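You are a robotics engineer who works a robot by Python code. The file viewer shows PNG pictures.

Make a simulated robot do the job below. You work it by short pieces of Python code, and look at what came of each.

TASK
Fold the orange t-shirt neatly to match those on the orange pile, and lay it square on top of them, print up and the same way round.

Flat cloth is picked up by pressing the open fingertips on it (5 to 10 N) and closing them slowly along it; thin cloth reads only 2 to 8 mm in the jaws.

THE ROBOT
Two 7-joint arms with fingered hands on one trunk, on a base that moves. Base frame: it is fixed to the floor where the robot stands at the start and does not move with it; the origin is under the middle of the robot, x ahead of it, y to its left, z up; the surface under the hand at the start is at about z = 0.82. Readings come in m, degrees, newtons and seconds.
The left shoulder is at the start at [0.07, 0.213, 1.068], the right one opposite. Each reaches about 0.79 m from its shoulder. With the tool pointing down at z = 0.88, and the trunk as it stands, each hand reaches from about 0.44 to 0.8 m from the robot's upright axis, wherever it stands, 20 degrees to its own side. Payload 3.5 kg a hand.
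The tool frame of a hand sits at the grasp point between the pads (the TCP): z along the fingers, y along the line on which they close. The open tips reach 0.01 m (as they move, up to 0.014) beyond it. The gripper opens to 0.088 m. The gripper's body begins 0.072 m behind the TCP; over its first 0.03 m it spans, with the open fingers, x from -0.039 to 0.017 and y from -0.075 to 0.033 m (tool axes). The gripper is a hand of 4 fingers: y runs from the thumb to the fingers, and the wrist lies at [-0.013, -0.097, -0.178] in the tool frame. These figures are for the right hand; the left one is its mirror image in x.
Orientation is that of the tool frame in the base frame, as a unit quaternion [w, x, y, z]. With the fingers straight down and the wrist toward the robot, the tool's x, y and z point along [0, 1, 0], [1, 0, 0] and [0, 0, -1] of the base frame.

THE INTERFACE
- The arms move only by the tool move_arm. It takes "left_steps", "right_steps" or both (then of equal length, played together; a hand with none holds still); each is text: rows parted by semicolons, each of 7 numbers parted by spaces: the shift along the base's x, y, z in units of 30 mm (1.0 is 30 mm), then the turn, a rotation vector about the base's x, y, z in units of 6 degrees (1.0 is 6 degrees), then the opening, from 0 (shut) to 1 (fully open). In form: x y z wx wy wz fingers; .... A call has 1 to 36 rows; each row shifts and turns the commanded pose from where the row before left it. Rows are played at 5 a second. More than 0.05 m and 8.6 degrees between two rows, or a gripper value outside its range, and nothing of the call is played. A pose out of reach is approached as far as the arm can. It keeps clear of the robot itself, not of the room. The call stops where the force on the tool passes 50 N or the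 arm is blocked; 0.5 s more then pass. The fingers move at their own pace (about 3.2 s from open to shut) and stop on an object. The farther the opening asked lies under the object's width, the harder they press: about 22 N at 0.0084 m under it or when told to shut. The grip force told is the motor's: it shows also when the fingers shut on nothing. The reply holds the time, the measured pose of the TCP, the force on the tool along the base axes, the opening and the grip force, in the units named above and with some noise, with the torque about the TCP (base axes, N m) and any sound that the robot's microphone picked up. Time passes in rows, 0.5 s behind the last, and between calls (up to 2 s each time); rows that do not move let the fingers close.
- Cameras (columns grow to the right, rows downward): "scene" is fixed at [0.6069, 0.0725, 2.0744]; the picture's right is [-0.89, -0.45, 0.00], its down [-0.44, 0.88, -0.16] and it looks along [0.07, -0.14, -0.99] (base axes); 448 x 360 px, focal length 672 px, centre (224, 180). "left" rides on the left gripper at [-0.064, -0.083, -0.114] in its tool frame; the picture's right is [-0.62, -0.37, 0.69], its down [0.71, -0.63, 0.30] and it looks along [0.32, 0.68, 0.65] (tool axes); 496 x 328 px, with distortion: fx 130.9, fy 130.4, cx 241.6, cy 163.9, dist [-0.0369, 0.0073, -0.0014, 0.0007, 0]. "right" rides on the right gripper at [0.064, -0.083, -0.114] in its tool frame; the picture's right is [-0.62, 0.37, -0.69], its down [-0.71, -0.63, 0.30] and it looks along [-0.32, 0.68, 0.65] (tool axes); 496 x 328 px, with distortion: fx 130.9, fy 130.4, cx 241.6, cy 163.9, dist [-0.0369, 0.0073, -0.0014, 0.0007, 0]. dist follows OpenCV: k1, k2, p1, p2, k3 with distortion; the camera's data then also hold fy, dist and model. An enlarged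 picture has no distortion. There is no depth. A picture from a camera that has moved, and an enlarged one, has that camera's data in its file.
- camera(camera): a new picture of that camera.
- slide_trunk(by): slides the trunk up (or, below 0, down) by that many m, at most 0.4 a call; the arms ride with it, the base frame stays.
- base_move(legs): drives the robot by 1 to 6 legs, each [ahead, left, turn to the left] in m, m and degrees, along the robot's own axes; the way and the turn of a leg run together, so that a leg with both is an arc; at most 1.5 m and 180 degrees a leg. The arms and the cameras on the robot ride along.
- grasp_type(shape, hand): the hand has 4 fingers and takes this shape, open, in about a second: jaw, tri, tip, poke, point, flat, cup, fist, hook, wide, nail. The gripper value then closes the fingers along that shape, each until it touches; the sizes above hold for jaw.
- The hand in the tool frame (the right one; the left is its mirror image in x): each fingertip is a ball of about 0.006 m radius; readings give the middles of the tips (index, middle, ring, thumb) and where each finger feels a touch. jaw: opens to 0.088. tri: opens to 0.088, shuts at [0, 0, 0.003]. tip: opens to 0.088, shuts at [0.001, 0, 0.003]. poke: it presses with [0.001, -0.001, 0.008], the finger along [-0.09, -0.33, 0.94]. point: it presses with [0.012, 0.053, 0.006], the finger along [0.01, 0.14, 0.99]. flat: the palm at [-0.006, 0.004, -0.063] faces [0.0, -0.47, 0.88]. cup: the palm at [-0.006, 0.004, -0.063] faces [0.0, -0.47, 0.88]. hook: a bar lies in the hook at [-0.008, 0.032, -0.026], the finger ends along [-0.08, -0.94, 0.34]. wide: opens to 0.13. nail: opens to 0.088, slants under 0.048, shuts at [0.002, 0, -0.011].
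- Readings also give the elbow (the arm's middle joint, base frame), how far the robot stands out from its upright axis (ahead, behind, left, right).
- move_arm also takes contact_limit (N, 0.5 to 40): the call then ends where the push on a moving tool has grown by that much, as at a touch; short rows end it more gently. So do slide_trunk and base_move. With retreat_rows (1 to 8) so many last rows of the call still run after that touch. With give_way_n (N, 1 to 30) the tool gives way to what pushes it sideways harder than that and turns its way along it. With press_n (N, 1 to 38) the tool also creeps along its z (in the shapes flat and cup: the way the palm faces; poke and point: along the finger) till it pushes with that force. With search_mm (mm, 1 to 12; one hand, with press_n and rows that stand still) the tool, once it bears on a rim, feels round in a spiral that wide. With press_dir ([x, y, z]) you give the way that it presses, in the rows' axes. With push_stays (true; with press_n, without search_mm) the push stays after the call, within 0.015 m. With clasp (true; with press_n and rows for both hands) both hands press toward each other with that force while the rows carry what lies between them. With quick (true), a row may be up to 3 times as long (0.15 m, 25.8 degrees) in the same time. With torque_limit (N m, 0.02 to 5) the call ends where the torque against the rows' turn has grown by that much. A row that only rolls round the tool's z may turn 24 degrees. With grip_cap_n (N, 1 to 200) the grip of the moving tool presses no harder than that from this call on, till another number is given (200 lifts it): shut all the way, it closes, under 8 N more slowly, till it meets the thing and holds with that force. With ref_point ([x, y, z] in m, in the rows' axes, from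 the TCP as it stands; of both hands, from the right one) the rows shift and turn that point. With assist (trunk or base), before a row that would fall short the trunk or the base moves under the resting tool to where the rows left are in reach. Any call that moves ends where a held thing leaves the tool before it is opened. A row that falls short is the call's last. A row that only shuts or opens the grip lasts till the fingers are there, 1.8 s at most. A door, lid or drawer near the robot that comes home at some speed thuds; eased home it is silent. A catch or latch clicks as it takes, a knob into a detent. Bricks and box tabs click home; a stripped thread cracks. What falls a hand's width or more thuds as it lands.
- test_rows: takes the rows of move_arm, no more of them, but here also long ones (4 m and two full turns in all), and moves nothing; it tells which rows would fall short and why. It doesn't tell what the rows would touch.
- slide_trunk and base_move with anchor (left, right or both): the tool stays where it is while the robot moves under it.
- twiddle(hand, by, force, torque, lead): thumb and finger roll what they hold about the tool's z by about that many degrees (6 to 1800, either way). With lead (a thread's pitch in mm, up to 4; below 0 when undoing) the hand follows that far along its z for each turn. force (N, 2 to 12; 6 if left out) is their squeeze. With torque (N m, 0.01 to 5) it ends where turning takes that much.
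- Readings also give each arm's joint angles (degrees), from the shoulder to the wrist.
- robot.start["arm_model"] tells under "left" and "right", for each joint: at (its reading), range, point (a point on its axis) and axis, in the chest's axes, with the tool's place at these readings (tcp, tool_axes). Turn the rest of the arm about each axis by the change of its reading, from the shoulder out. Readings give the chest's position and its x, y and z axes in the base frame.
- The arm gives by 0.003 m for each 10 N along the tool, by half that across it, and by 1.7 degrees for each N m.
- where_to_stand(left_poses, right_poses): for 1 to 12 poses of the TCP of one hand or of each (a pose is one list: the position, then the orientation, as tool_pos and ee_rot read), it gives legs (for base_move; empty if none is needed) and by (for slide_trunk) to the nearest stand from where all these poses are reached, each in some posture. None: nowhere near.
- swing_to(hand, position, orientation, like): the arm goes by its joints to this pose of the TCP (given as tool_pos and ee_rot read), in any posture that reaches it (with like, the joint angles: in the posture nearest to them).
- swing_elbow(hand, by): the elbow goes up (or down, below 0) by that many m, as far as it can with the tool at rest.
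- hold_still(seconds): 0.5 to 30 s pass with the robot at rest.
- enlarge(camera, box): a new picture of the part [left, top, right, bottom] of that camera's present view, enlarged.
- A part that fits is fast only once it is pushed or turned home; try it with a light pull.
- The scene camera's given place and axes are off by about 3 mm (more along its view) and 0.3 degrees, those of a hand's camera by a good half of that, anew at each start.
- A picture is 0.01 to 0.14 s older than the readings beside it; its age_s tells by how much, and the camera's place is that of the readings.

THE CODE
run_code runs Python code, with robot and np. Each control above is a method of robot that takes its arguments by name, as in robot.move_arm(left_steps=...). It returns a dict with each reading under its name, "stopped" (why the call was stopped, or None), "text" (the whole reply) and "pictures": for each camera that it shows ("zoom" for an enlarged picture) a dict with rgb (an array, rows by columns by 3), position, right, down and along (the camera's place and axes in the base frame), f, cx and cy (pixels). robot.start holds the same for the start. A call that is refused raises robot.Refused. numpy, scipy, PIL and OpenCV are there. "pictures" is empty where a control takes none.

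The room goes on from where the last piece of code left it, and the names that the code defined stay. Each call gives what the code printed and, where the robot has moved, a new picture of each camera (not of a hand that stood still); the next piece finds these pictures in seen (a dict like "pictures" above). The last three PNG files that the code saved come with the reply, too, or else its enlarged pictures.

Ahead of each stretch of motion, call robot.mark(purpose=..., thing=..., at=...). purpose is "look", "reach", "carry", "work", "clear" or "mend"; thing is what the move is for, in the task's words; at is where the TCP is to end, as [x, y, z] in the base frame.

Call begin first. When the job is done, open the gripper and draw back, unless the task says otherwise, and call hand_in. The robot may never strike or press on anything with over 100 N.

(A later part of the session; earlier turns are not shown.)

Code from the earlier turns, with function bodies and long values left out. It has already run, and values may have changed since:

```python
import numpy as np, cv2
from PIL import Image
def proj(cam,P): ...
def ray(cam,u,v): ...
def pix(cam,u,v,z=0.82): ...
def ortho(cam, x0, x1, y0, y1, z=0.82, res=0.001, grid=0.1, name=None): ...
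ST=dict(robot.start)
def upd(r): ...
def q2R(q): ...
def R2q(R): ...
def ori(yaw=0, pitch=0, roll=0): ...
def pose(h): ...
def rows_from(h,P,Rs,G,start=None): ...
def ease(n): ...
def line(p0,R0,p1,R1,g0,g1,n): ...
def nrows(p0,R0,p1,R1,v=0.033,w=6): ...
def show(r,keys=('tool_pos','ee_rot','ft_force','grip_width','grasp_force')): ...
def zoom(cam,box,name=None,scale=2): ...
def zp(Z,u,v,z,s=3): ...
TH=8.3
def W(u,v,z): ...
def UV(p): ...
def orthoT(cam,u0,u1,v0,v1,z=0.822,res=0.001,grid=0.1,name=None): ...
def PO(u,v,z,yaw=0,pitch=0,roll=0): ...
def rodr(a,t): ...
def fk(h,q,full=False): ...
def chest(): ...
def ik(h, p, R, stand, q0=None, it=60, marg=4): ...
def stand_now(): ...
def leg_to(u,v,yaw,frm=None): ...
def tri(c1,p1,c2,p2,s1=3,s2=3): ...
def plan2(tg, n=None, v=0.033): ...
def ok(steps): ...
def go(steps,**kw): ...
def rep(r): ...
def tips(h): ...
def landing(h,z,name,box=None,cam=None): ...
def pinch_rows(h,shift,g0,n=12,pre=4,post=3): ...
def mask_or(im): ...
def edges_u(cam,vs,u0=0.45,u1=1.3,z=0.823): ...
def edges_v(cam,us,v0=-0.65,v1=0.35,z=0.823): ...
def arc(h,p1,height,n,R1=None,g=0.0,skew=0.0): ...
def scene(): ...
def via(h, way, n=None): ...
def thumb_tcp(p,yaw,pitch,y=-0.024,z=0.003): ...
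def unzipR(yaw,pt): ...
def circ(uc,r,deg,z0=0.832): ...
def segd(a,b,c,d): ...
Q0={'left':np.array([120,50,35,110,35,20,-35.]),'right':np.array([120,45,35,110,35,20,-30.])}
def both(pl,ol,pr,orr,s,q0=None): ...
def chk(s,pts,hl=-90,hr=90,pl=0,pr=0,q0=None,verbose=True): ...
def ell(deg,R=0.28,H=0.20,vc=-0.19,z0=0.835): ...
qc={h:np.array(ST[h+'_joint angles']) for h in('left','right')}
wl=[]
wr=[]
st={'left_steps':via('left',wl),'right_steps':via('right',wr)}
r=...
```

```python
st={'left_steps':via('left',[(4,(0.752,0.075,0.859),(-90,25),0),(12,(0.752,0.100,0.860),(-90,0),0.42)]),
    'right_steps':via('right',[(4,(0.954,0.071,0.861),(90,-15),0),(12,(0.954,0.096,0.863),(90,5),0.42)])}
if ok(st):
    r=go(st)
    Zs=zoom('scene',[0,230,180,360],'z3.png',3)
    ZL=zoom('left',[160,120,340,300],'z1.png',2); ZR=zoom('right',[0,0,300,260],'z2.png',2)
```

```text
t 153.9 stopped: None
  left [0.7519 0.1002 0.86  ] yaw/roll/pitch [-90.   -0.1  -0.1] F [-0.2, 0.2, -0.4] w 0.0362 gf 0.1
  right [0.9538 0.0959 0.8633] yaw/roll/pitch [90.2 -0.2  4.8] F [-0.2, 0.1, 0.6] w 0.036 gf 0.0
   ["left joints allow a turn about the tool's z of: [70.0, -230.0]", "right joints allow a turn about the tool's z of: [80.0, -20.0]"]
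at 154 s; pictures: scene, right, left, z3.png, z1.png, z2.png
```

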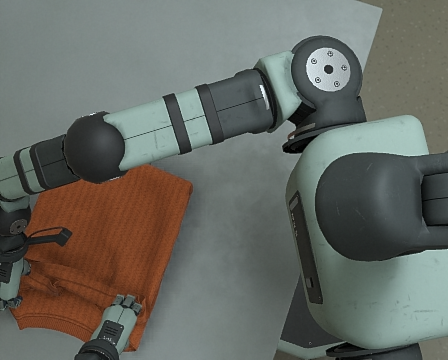

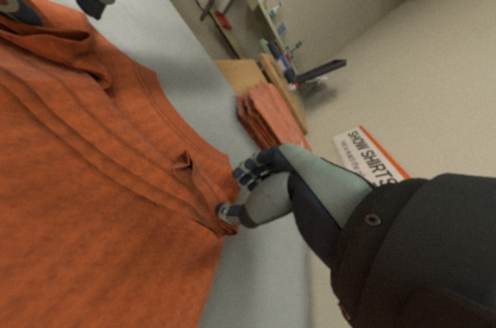

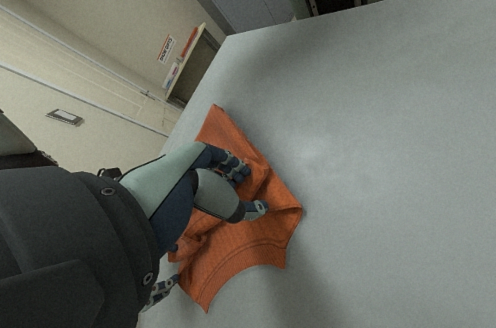

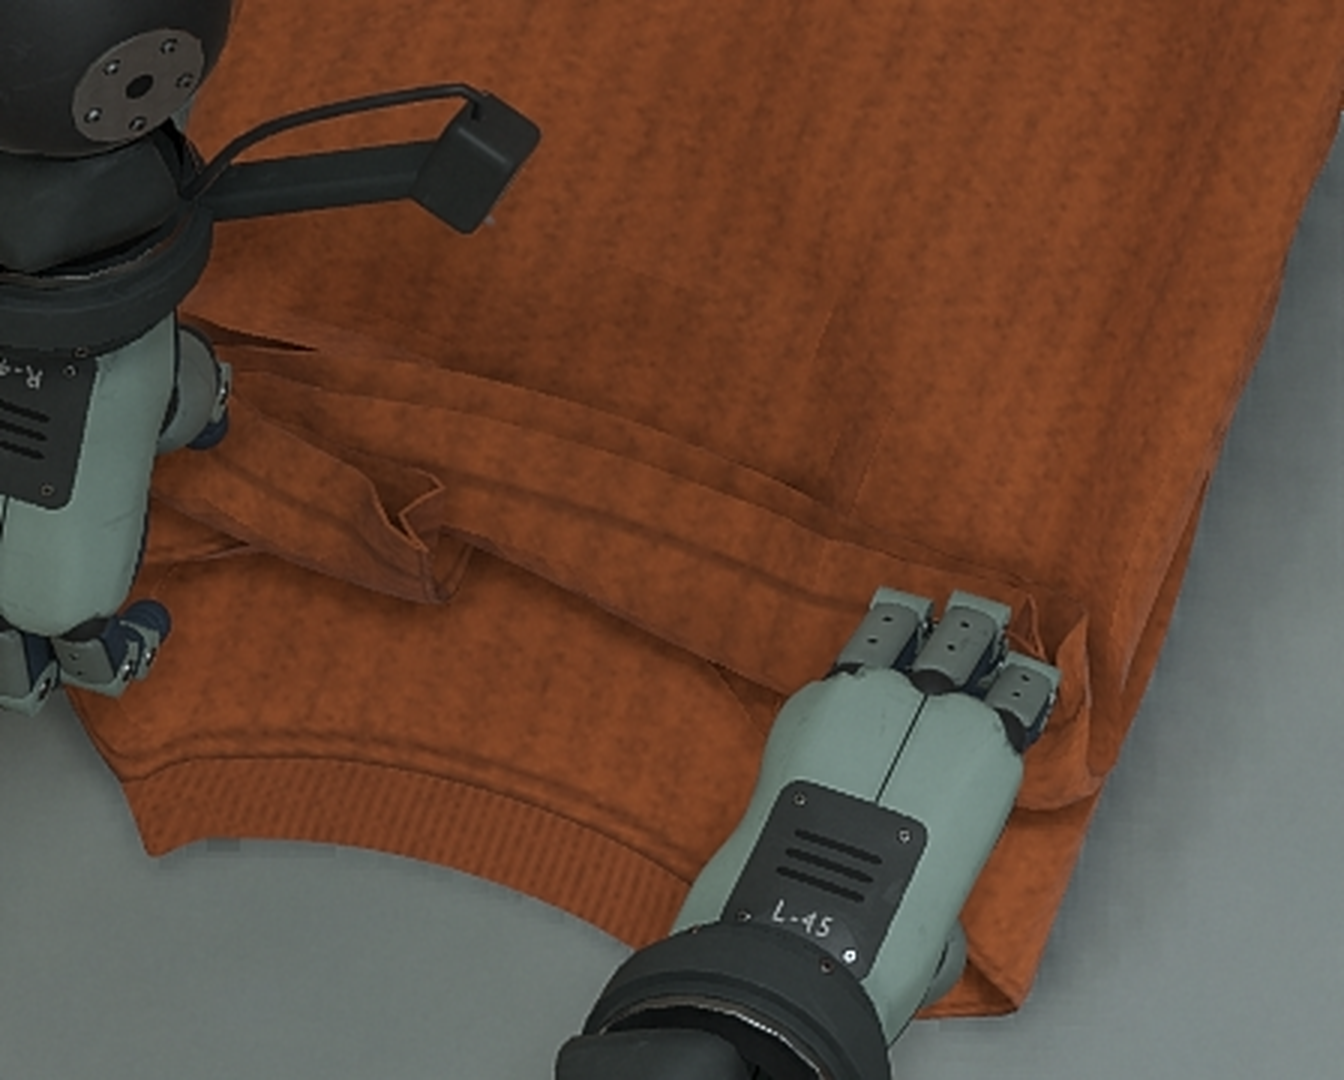

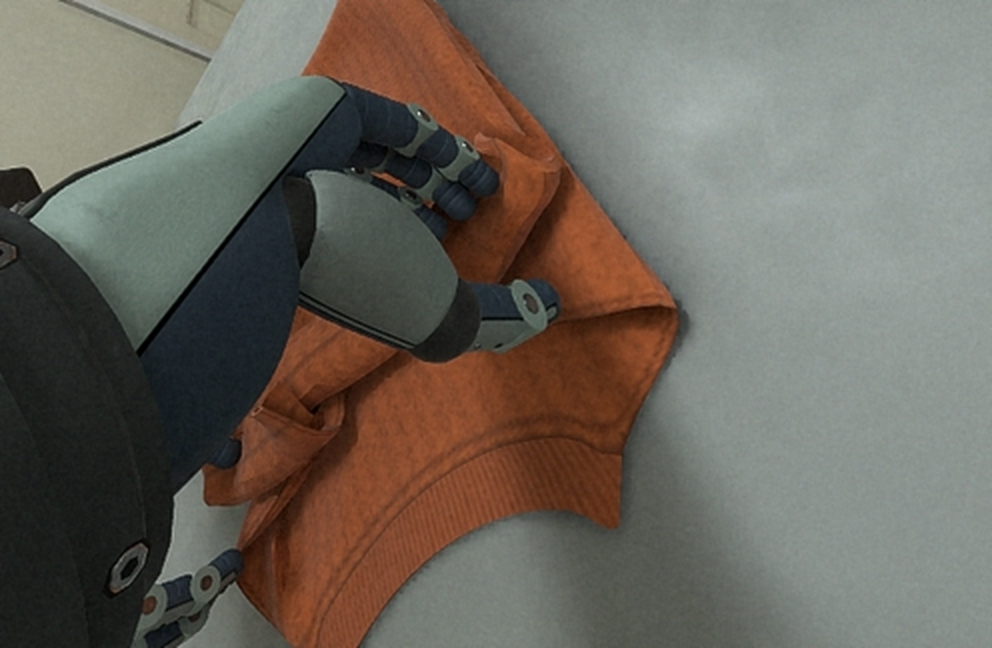

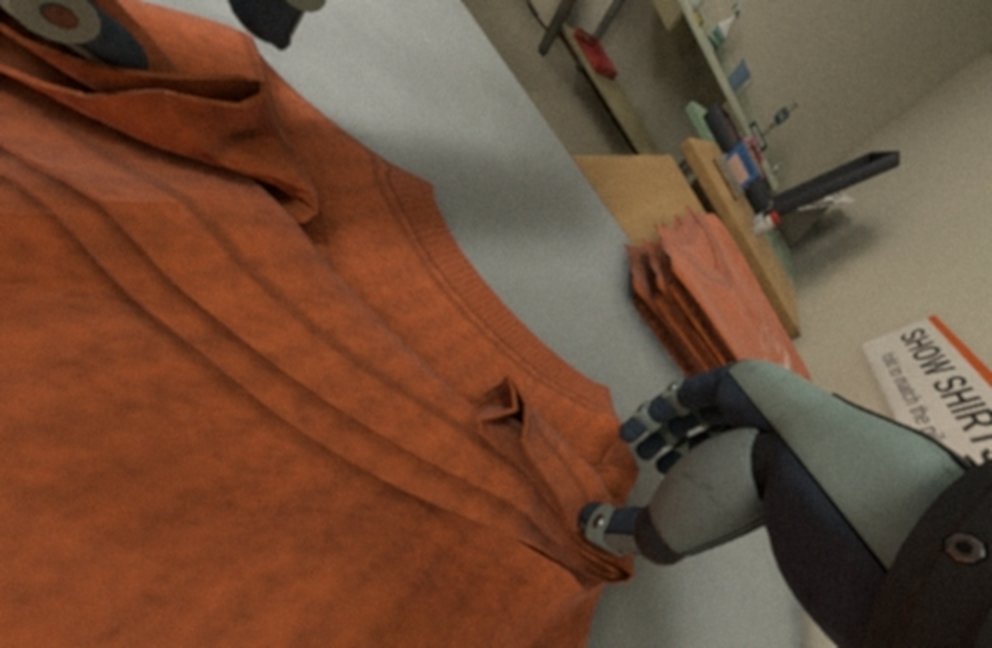

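```python
def dig_tcp(p,yaw,pitch,y,z=0.003): return tuple(UV(W(*p)-ori(TH+yaw,pitch).apply([0,y,z])))
L=lambda v,z,pt=-12:(dig_tcp((0.754,v,z),-90,pt,0.024),(-90,pt),0.42)
R_=lambda v,z,pt=15:(dig_tcp((0.952,v,z),90,pt,-0.024),(90,pt),0.42)
st={'left_steps':via('left',[(3,*L(0.078,0.853,-8)),(7,*L(0.105,0.851)),(12,*L(0.14,0.848)),(15,*L(0.152,0.872))]),
    'right_steps':via('right',[(3,*R_(0.074,0.855,11)),(7,*R_(0.101,0.853)),(12,*R_(0.136,0.851)),(15,*R_(0.148,0.875))])}
if ok(st):
    robot.mark(purpose='work',thing='smooth the hem of the orange t-shirt',at=W(0.754,0.175,0.88).tolist())
    r=go(st)
    Zs=zoom('scene',[0,230,180,360],'z3.png',3)
    ZL=zoom('left',[130,100,340,300],'z1.png',2); ZR=zoom('right',[0,0,300,260],'z2.png',2)
```

```text
t 157.3 stopped: None
  left [0.7546 0.1749 0.8805] yaw/roll/pitch [-90.    0.4 -12.2] F [0.1, 0.0, -0.3] w 0.0365 gf 0.1
  right [0.9526 0.171  0.8839] yaw/roll/pitch [90.1 -0.1 14.9] F [-0.1, 0.2, 0.4] w 0.0362 gf 0.1
   ["left joints allow a turn about the tool's z of: [70.0, -220.0]", "right joints allow a turn about the tool's z of: [100.0, -10.0]"]
at 157 s; pictures: scene, right, left, z3.png, z1.png, z2.png
```

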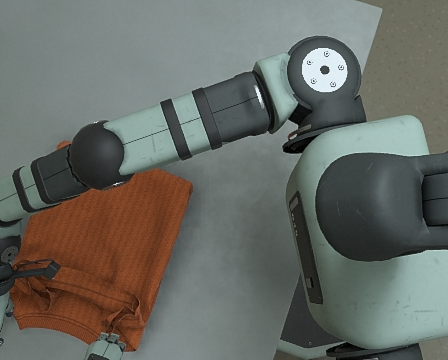

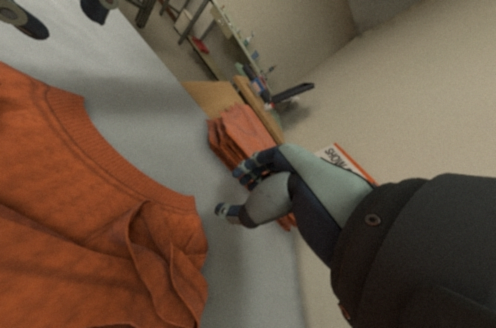

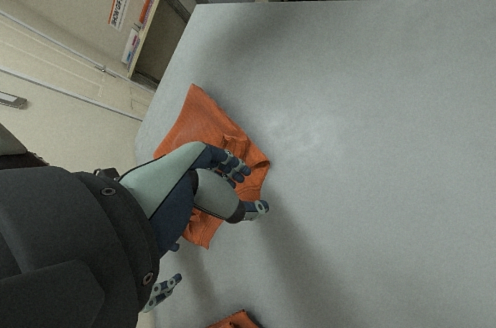

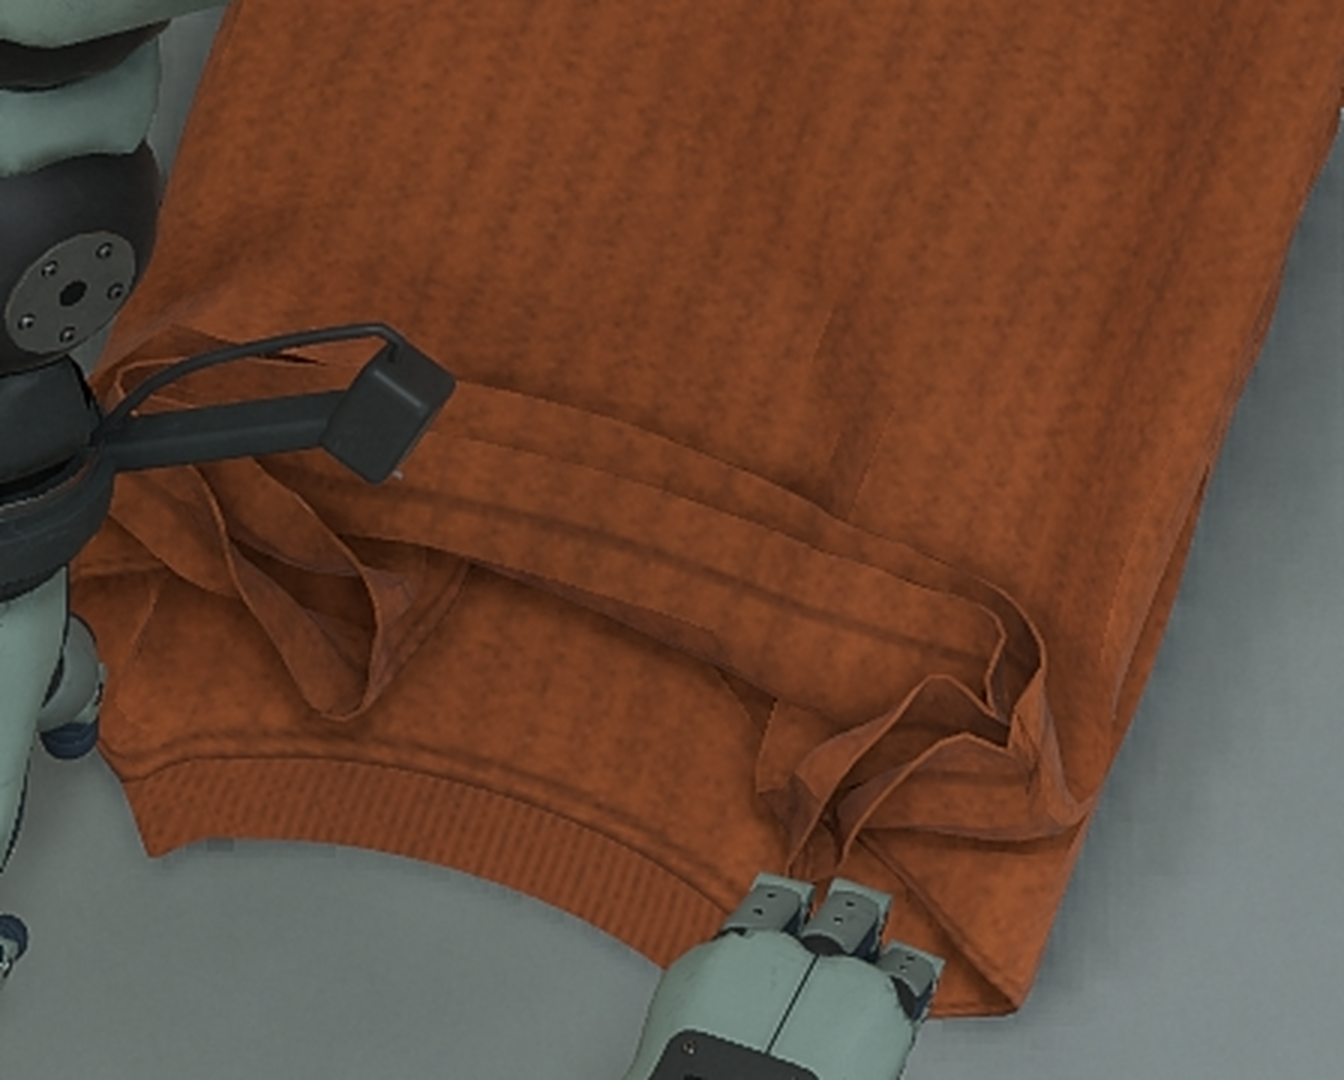

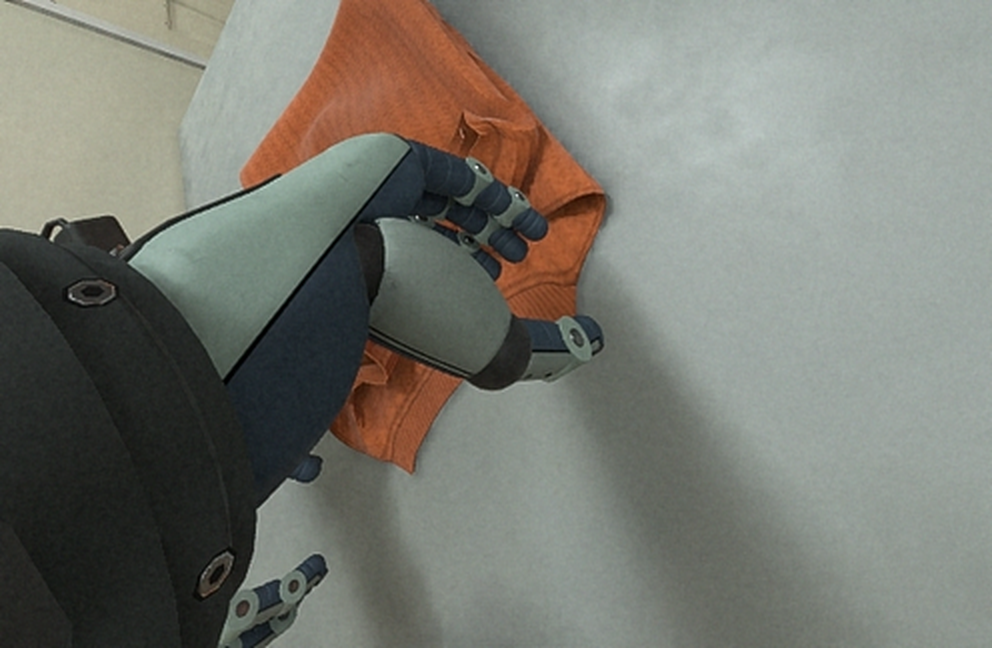

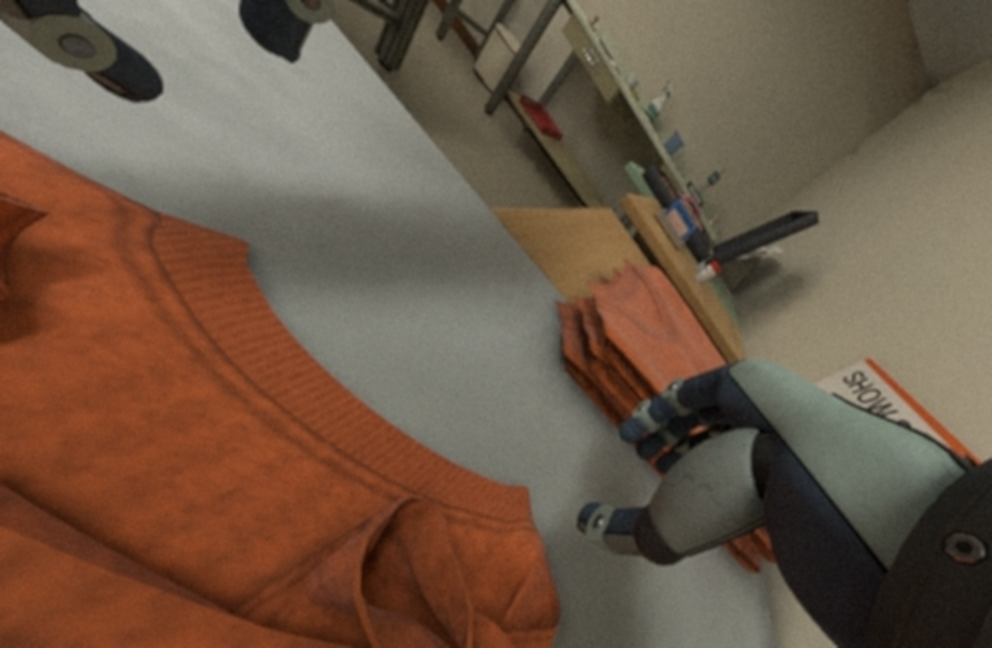

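```python
import inspect
s=scene()
print(pose('left'),pose('right'))
```

```text
(array([0.7214, 0.282 , 0.8805]), Rotation.from_matrix(array([[ 0.9896,  0.1419, -0.0232],
                            [ 0.1436, -0.9672,  0.2096],
                            [ 0.0073, -0.2108, -0.9775]]))) (array([0.9179, 0.3067, 0.8839]), Rotation.from_matrix(array([[-0.9892, -0.142 , -0.0366],
                            [-0.1467,  0.9561,  0.2538],
                            [-0.001 ,  0.2564, -0.9666]])))
at 157 s; pictures: none, as the robot has not moved
```

```python
s=scene(); Image.fromarray(s['rgb']).resize((896,720),Image.LANCZOS).save('s.png')
q=proj(s,np.array([W(0.70,-0.22,0.83),W(1.03,-0.22,0.83),W(0.70,0.22,0.83),W(1.03,0.22,0.83)])); print(q)
L=robot.camera(camera='left')['pictures']['left']; Rr=robot.camera(camera='right')['pictures']['right']
Image.fromarray(L['rgb']).resize((992,656),Image.LANCZOS).save('l.png'); Image.fromarray(Rr['rgb']).resize((992,656),Image.LANCZOS).save('r.png')
```

```text
[[213.1138 170.6398]
 [ 48.8766 117.1877]
 [135.0066 401.6595]
 [-37.2986 342.0398]]
at 157 s; pictures: s.png, l.png, r.png
```

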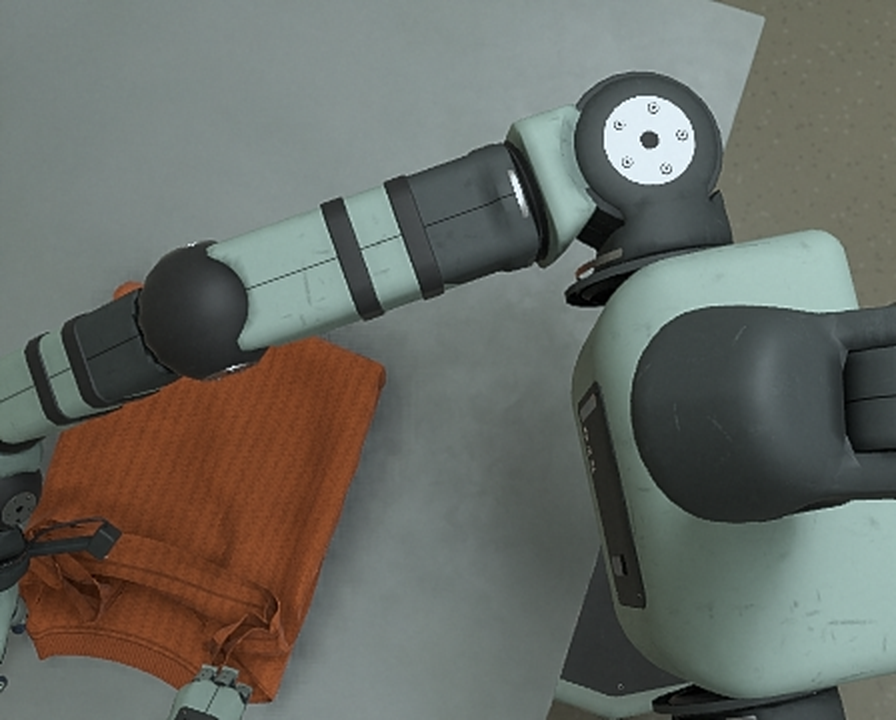

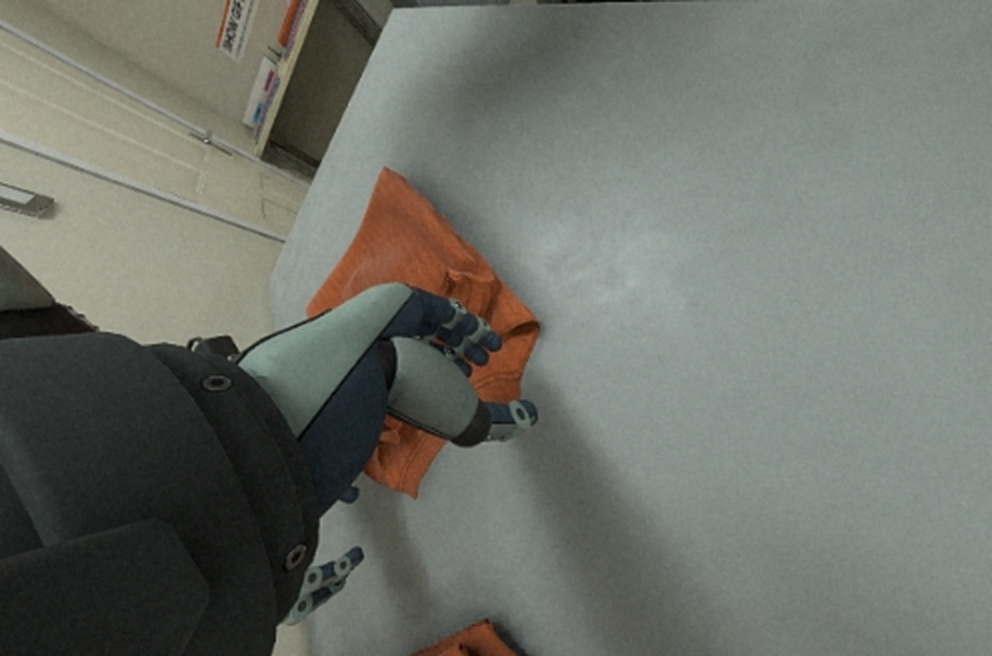

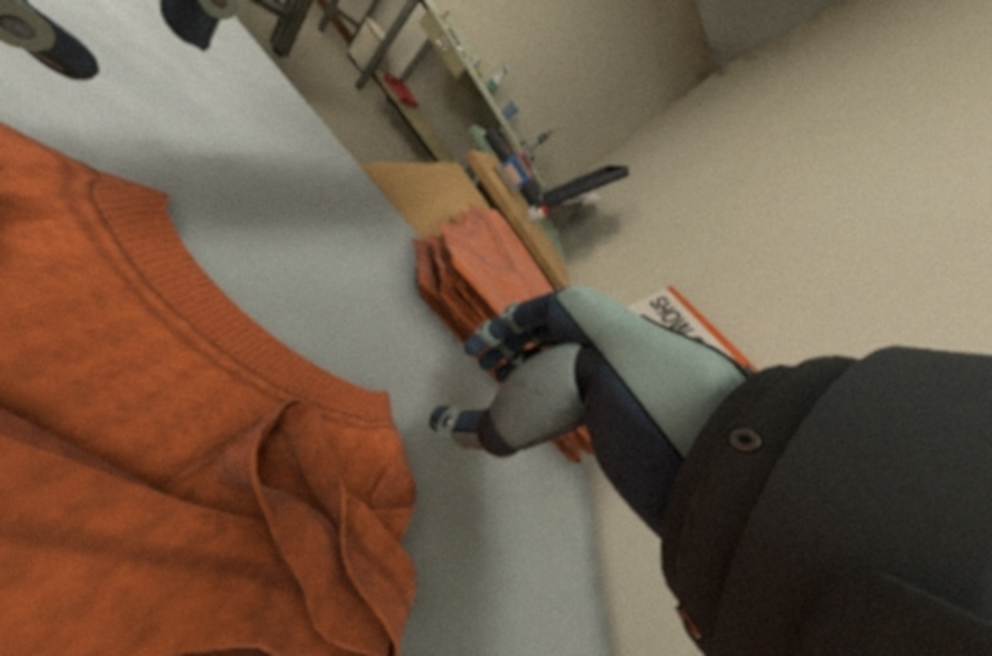

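```python
Z=zoom('scene',[0,240,160,360],'z.png',2)
print(Z['rgb'].shape)
orthoT(Z,0.70,1.03,-0.04,0.20,0.842,0.0003,0.02,'o.png')
ZL=zoom('left',[170,100,290,220],'zl.png',2)
```

```text
(360, 448, 3)
at 157 s; pictures: z.png, o.png, zl.png
```

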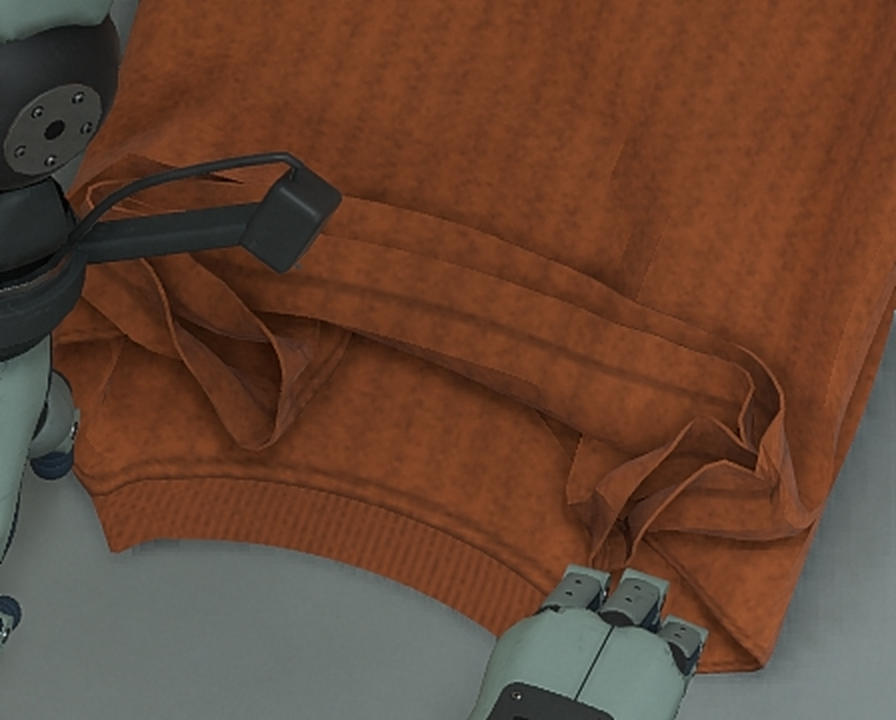

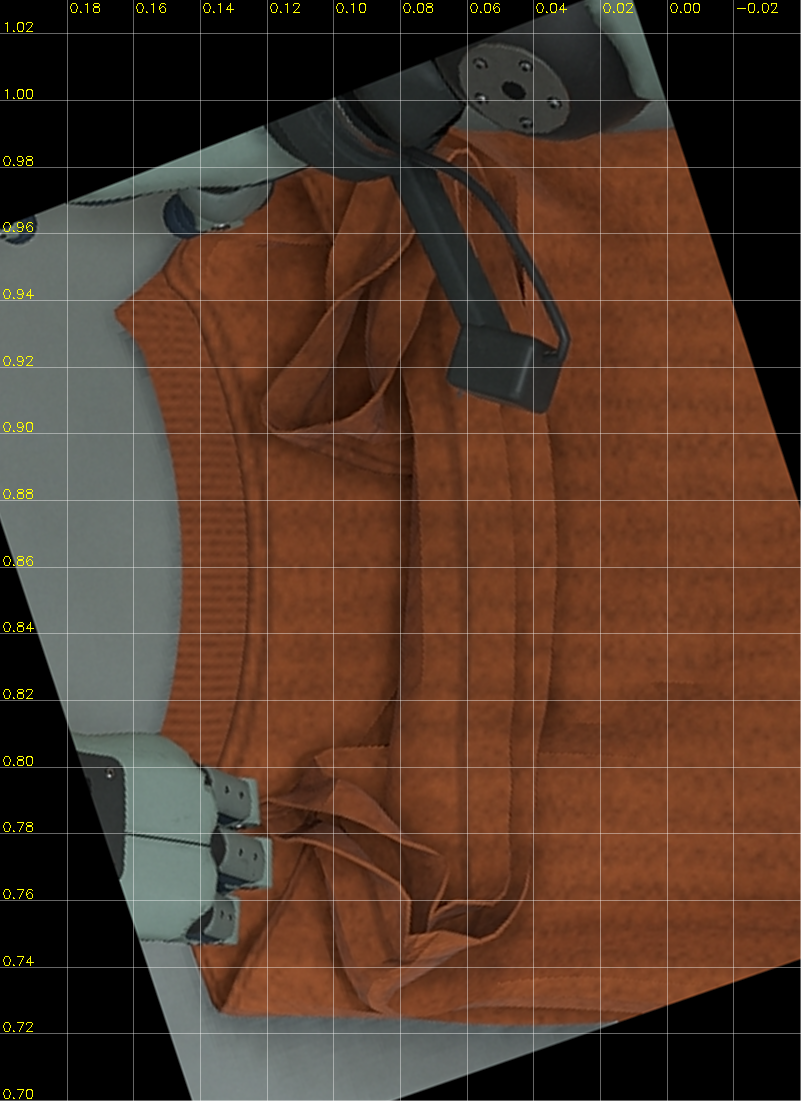

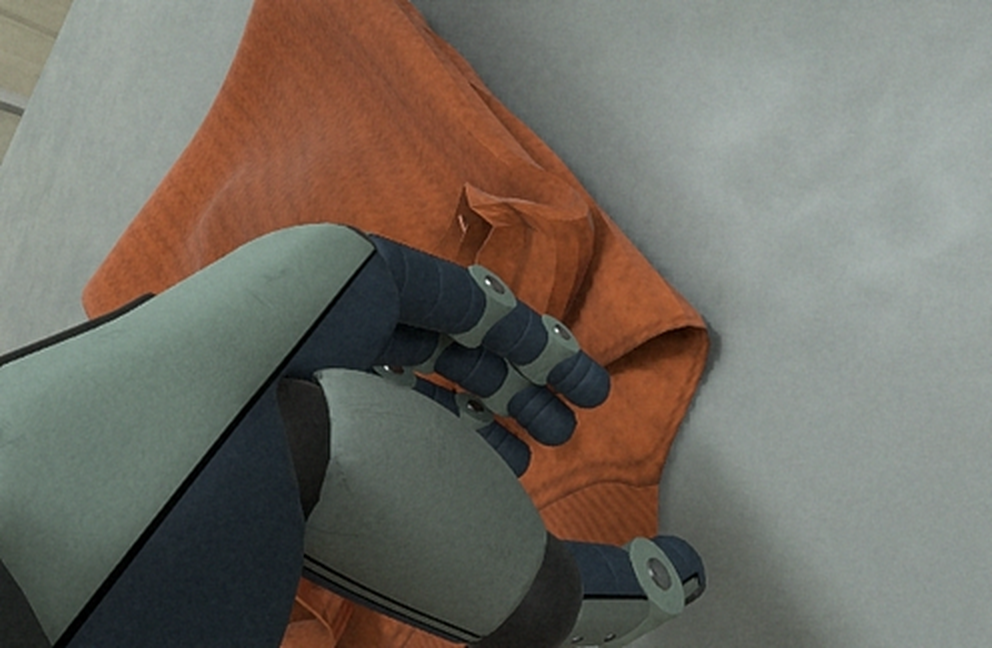

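```python
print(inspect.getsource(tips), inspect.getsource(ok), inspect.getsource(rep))
tl=dig_tcp((0.803,0.018,0.856),-90,-22,0.0325); tr_=dig_tcp((0.908,0.018,0.858),90,24,-0.0325)
print(tl,tr_)
st={'left_steps':via('left',[(3,(0.775,0.125,0.905),(-90,-16),0.5),(6,(0.798,0.058,0.898),(-90,-22),0.6),(9,tl,(-90,-22),0.6)]),
    'right_steps':via('right',[(3,(0.935,0.125,0.905),(90,19),0.5),(6,(0.912,0.058,0.90),(90,24),0.6),(9,tr_,(90,24),0.6)])}
print(ok(st))
```

```text
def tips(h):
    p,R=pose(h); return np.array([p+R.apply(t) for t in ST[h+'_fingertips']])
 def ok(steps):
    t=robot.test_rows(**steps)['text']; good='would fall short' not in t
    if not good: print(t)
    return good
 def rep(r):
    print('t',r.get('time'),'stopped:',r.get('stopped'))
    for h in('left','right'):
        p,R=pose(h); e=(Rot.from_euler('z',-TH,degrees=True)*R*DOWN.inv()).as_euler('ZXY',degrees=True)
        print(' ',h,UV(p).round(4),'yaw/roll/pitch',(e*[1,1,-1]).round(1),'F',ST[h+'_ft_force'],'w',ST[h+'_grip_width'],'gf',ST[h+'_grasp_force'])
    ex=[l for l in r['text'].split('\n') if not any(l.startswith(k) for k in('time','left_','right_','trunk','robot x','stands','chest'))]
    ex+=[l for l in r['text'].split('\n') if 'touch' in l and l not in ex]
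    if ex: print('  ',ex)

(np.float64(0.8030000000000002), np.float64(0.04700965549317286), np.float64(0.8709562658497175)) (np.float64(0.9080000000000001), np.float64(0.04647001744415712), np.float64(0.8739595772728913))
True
at 157 s; pictures: scene
```

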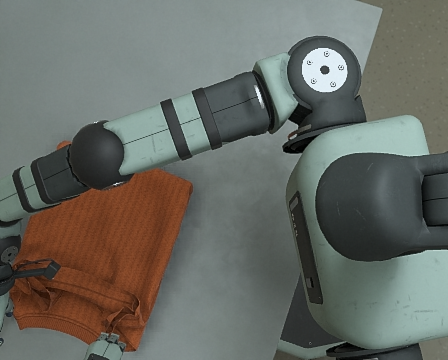

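```python
robot.mark(purpose='mend',thing='orange t-shirt (doubled hem)',at=[float(x) for x in W(*tl)])
r=go(st)
for h in('left','right'): print(h,[UV(t).round(4) for t in tips(h)])
ZL=zoom('left',[150,90,310,230],'zl.png',2)
ZR=zoom('right',[150,110,310,250],'zr.png',2)
Z=zoom('scene',[0,240,160,360],'z.png',2)
```

```text
t 160.3 stopped: None
  left [0.8021 0.0476 0.8702] yaw/roll/pitch [-89.9  -0.4 -21.7] F [-0.3, 0.0, 0.2] w 0.0511 gf 0.0
  right [0.9075 0.0466 0.8738] yaw/roll/pitch [89.8  0.  24.1] F [-0.2, 0.1, 0.0] w 0.0514 gf 0.0
   ["left joints allow a turn about the tool's z of: [30.0, -110.0]", "right joints allow a turn about the tool's z of: [70.0, -160.0]"]
left [array([0.7979, 0.0193, 0.8554]), array([0.8108, 0.018 , 0.8545]), array([0.8249, 0.018 , 0.8587]), array([0.8015, 0.0786, 0.8813])]
right [array([0.9023, 0.0771, 0.884 ]), array([0.9176, 0.0776, 0.8843]), array([0.9309, 0.0758, 0.8875]), array([0.9079, 0.017 , 0.8582])]
at 160 s; pictures: scene, right, left, zl.png, zr.png, z.png
```

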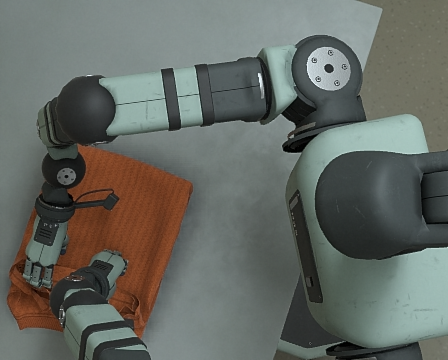

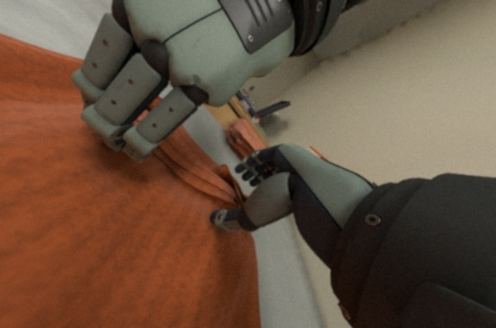

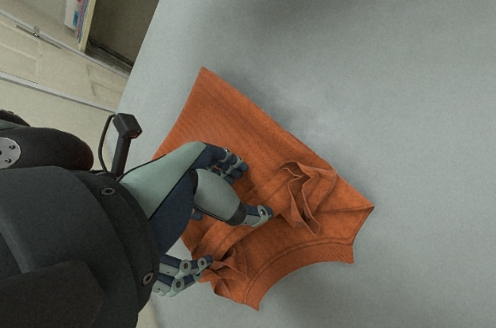

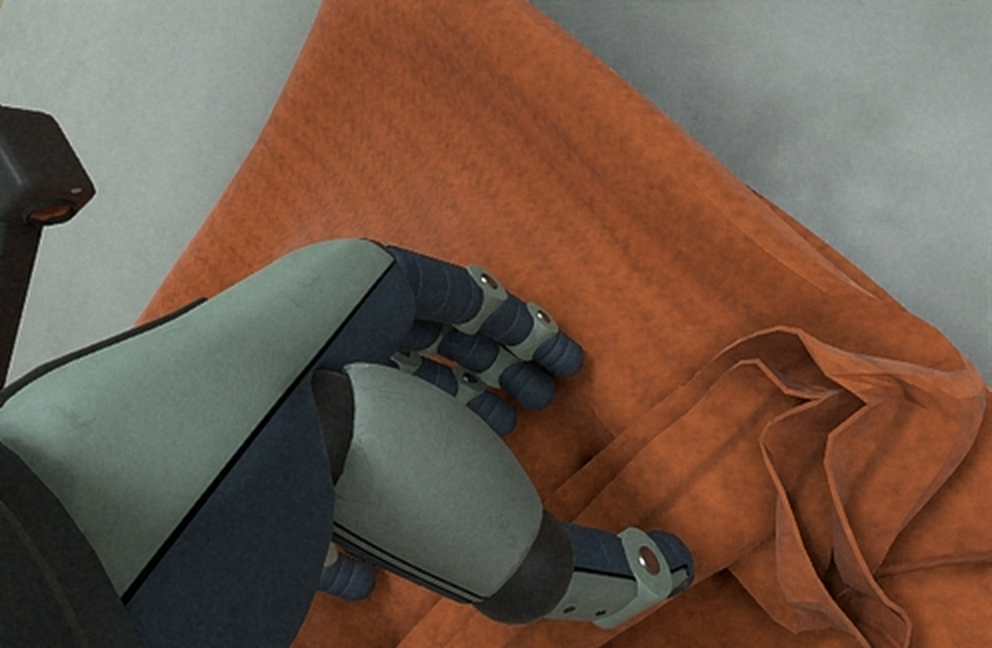

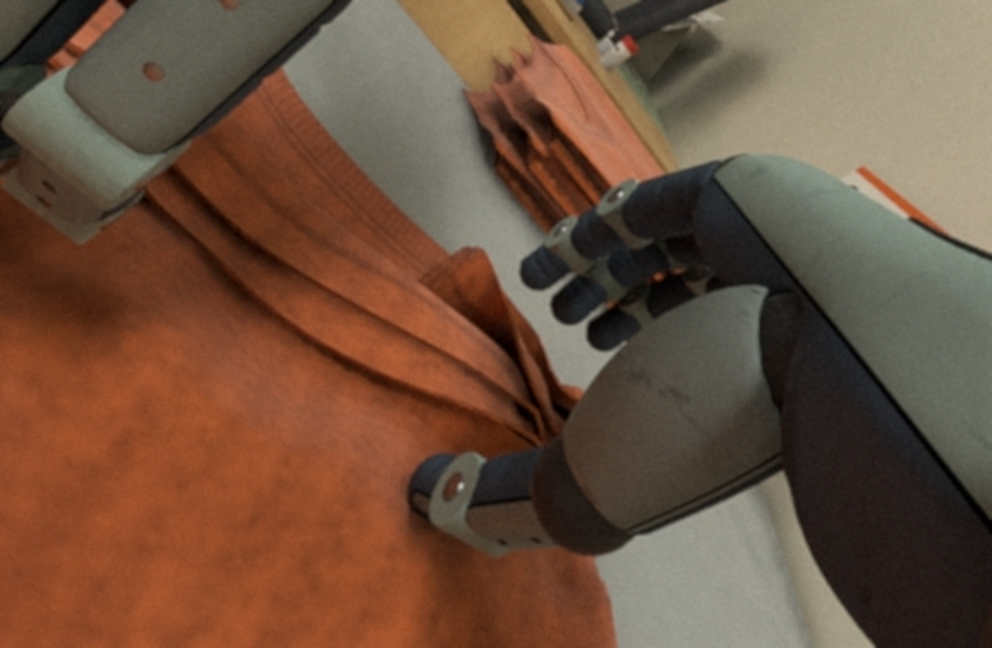

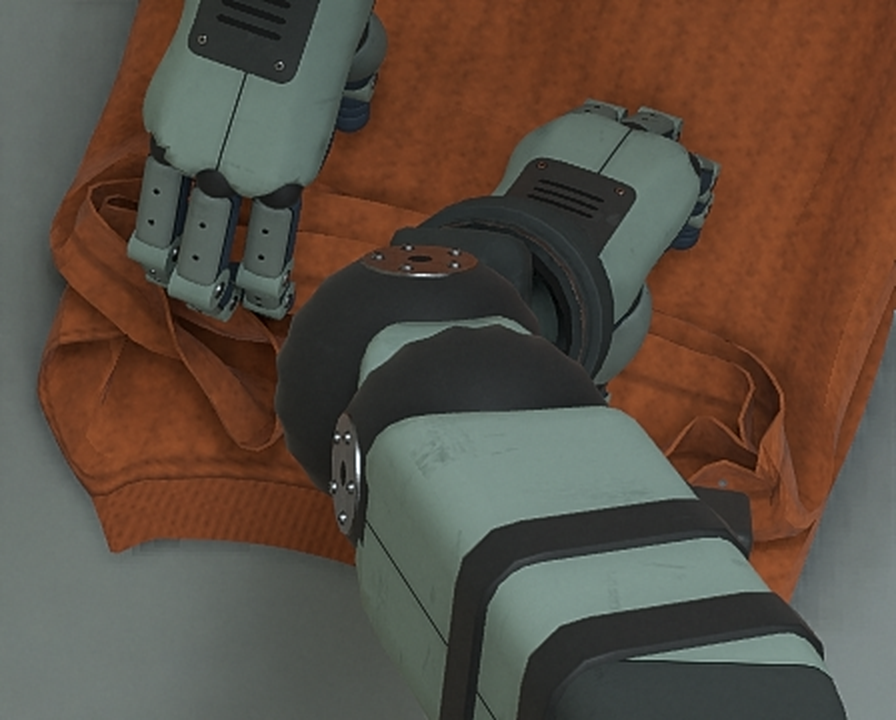

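```python
rows='; '.join(['0 0 -0.1 0 0 0 0.6']*3+['0 0 -0.05 0 0 0 0.6']*8)
r=go({'left_steps':rows,'right_steps':rows},contact_limit=2)
for h in('left','right'): print(h,[UV(t).round(4) for t in tips(h)])
ZL=zoom('left',[170,110,290,220],'zl.png',2)
ZR=zoom('right',[150,130,290,250],'zr.png',2)
```

```text
t 163.4 stopped: stopped in row 11 (right hand): the force on the tool changed by as much as was asked; the commanded pose now lies on the row's line, as far along as the tool got
  left [0.8022 0.0479 0.8518] yaw/roll/pitch [-89.8  -0.4 -21.8] F [-0.4, -0.3, 1.5] w 0.0521 gf 0.1
  right [0.9076 0.0466 0.8547] yaw/roll/pitch [89.8  0.  24. ] F [0.0, -0.3, 2.2] w 0.0552 gf 0.1
   ["left joints allow a turn about the tool's z of: [40.0, -110.0]", "right joints allow a turn about the tool's z of: [70.0, -60.0]", "stopped in row 11 (right hand): the force on the tool changed by as much as was asked; the commanded pose now lies on the row's line, as far along as the tool got"]
left [array([0.7972, 0.0188, 0.8371]), array([0.8112, 0.0179, 0.8368]), array([0.8251, 0.0184, 0.8403]), array([0.8016, 0.0789, 0.8629])]
right [array([0.9024, 0.0771, 0.8649]), array([0.9177, 0.0776, 0.8651]), array([0.931 , 0.0758, 0.8684]), array([0.907 , 0.0178, 0.8383])]
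at 163 s; pictures: scene, right, left, zl.png, zr.png
```

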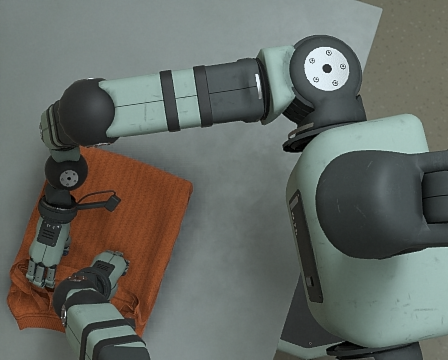

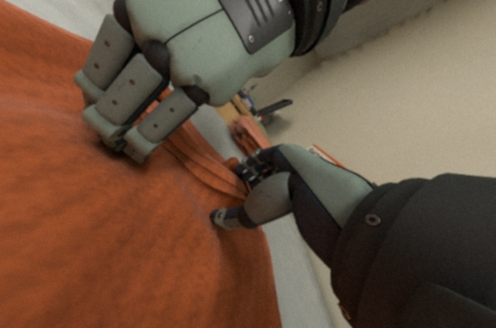

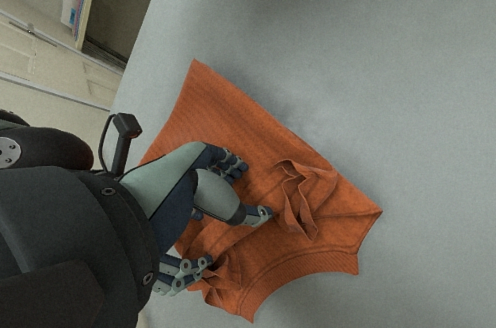

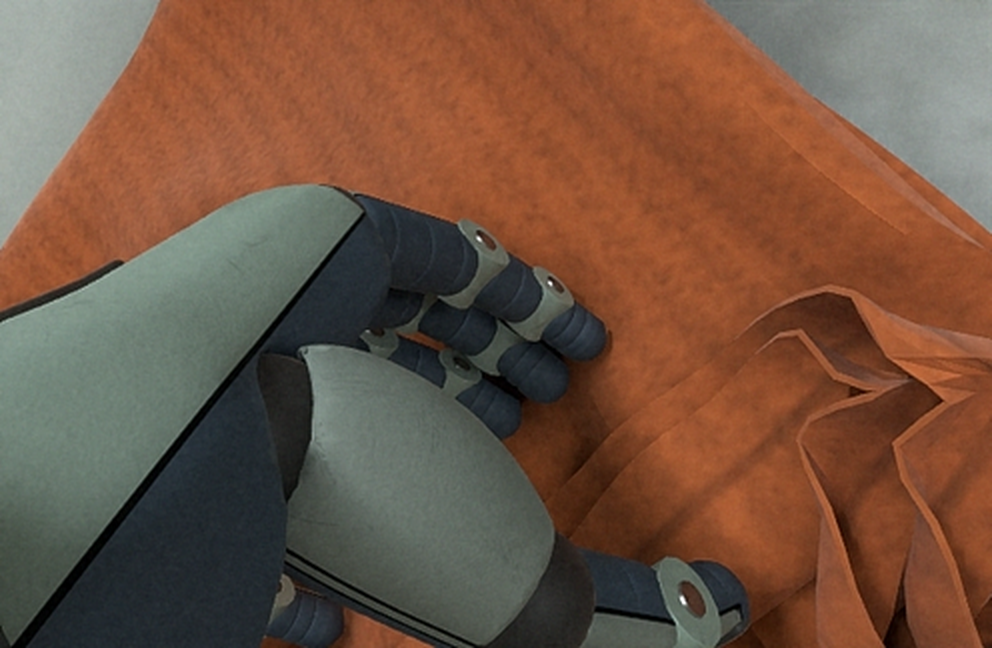

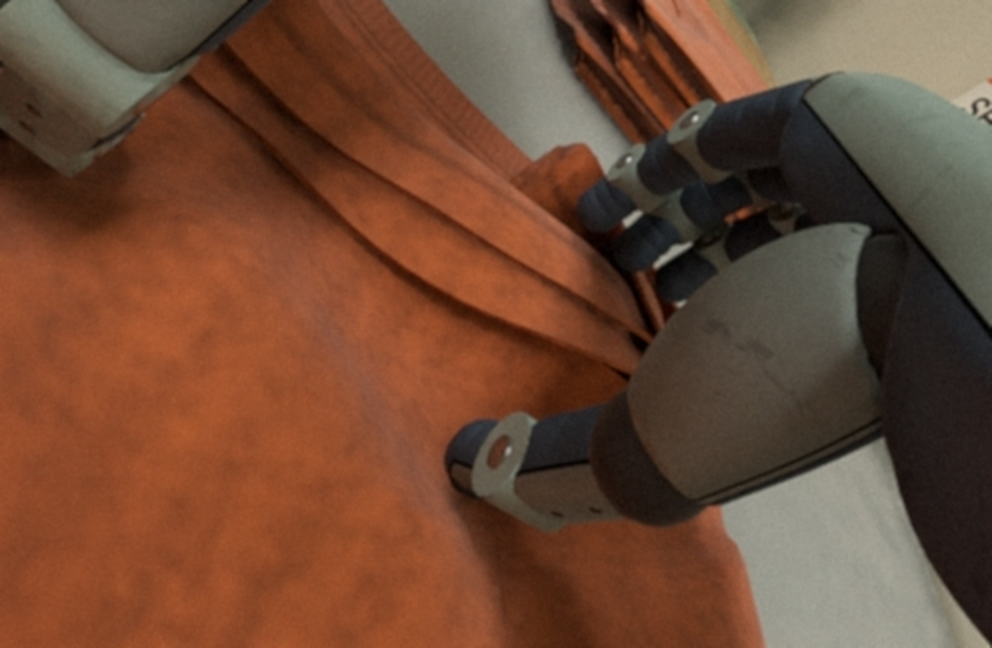

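```python
pl=UV(pose('left')[0]); pr=UV(pose('right')[0])
st={'left_steps':via('left',[(2,(pl[0],pl[1]+0.003,pl[2]+0.0025),(-90,-22),0.6),(12,(pl[0]-0.004,pl[1]+0.062,pl[2]+0.003),(-90,-22),0.6)]),
    'right_steps':via('right',[(2,(pr[0],pr[1]+0.003,pr[2]+0.0035),(90,24),0.6),(12,(pr[0]+0.004,pr[1]+0.062,pr[2]+0.004),(90,24),0.6)])}
robot.mark(purpose='mend',thing='orange t-shirt (doubled hem)',at=[float(x) for x in W(pl[0]-0.004,pl[1]+0.062,pl[2]+0.003)])
if ok(st): r=go(st)
for h in('left','right'): print(h,[UV(t).round(4) for t in tips(h)])
ZL=zoom('left',[170,100,350,260],'zl.png',2)
ZR=zoom('right',[130,110,290,260],'zr.png',2)
Z=zoom('scene',[0,240,160,360],'z.png',2)
```

```text
t 166.3 stopped: None
  left [0.7981 0.1102 0.8539] yaw/roll/pitch [-90.   -0.1 -22.3] F [-0.1, -0.2, 0.3] w 0.0518 gf 0.2
  right [0.9107 0.1091 0.8576] yaw/roll/pitch [90.3  0.1 24. ] F [0.1, -0.2, 0.3] w 0.0533 gf 0.0
   ["left joints allow a turn about the tool's z of: [40.0, -130.0]", "right joints allow a turn about the tool's z of: [70.0, -40.0]"]
left [array([0.7927, 0.0812, 0.8392]), array([0.8084, 0.0811, 0.8383]), array([0.821 , 0.0808, 0.8422]), array([0.7975, 0.1411, 0.8653])]
right [array([0.9052, 0.1396, 0.8678]), array([0.9205, 0.1402, 0.868 ]), array([0.9339, 0.1386, 0.8713]), array([0.9103, 0.0804, 0.8412])]
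at 166 s; pictures: scene, right, left, zl.png, zr.png, z.png
```

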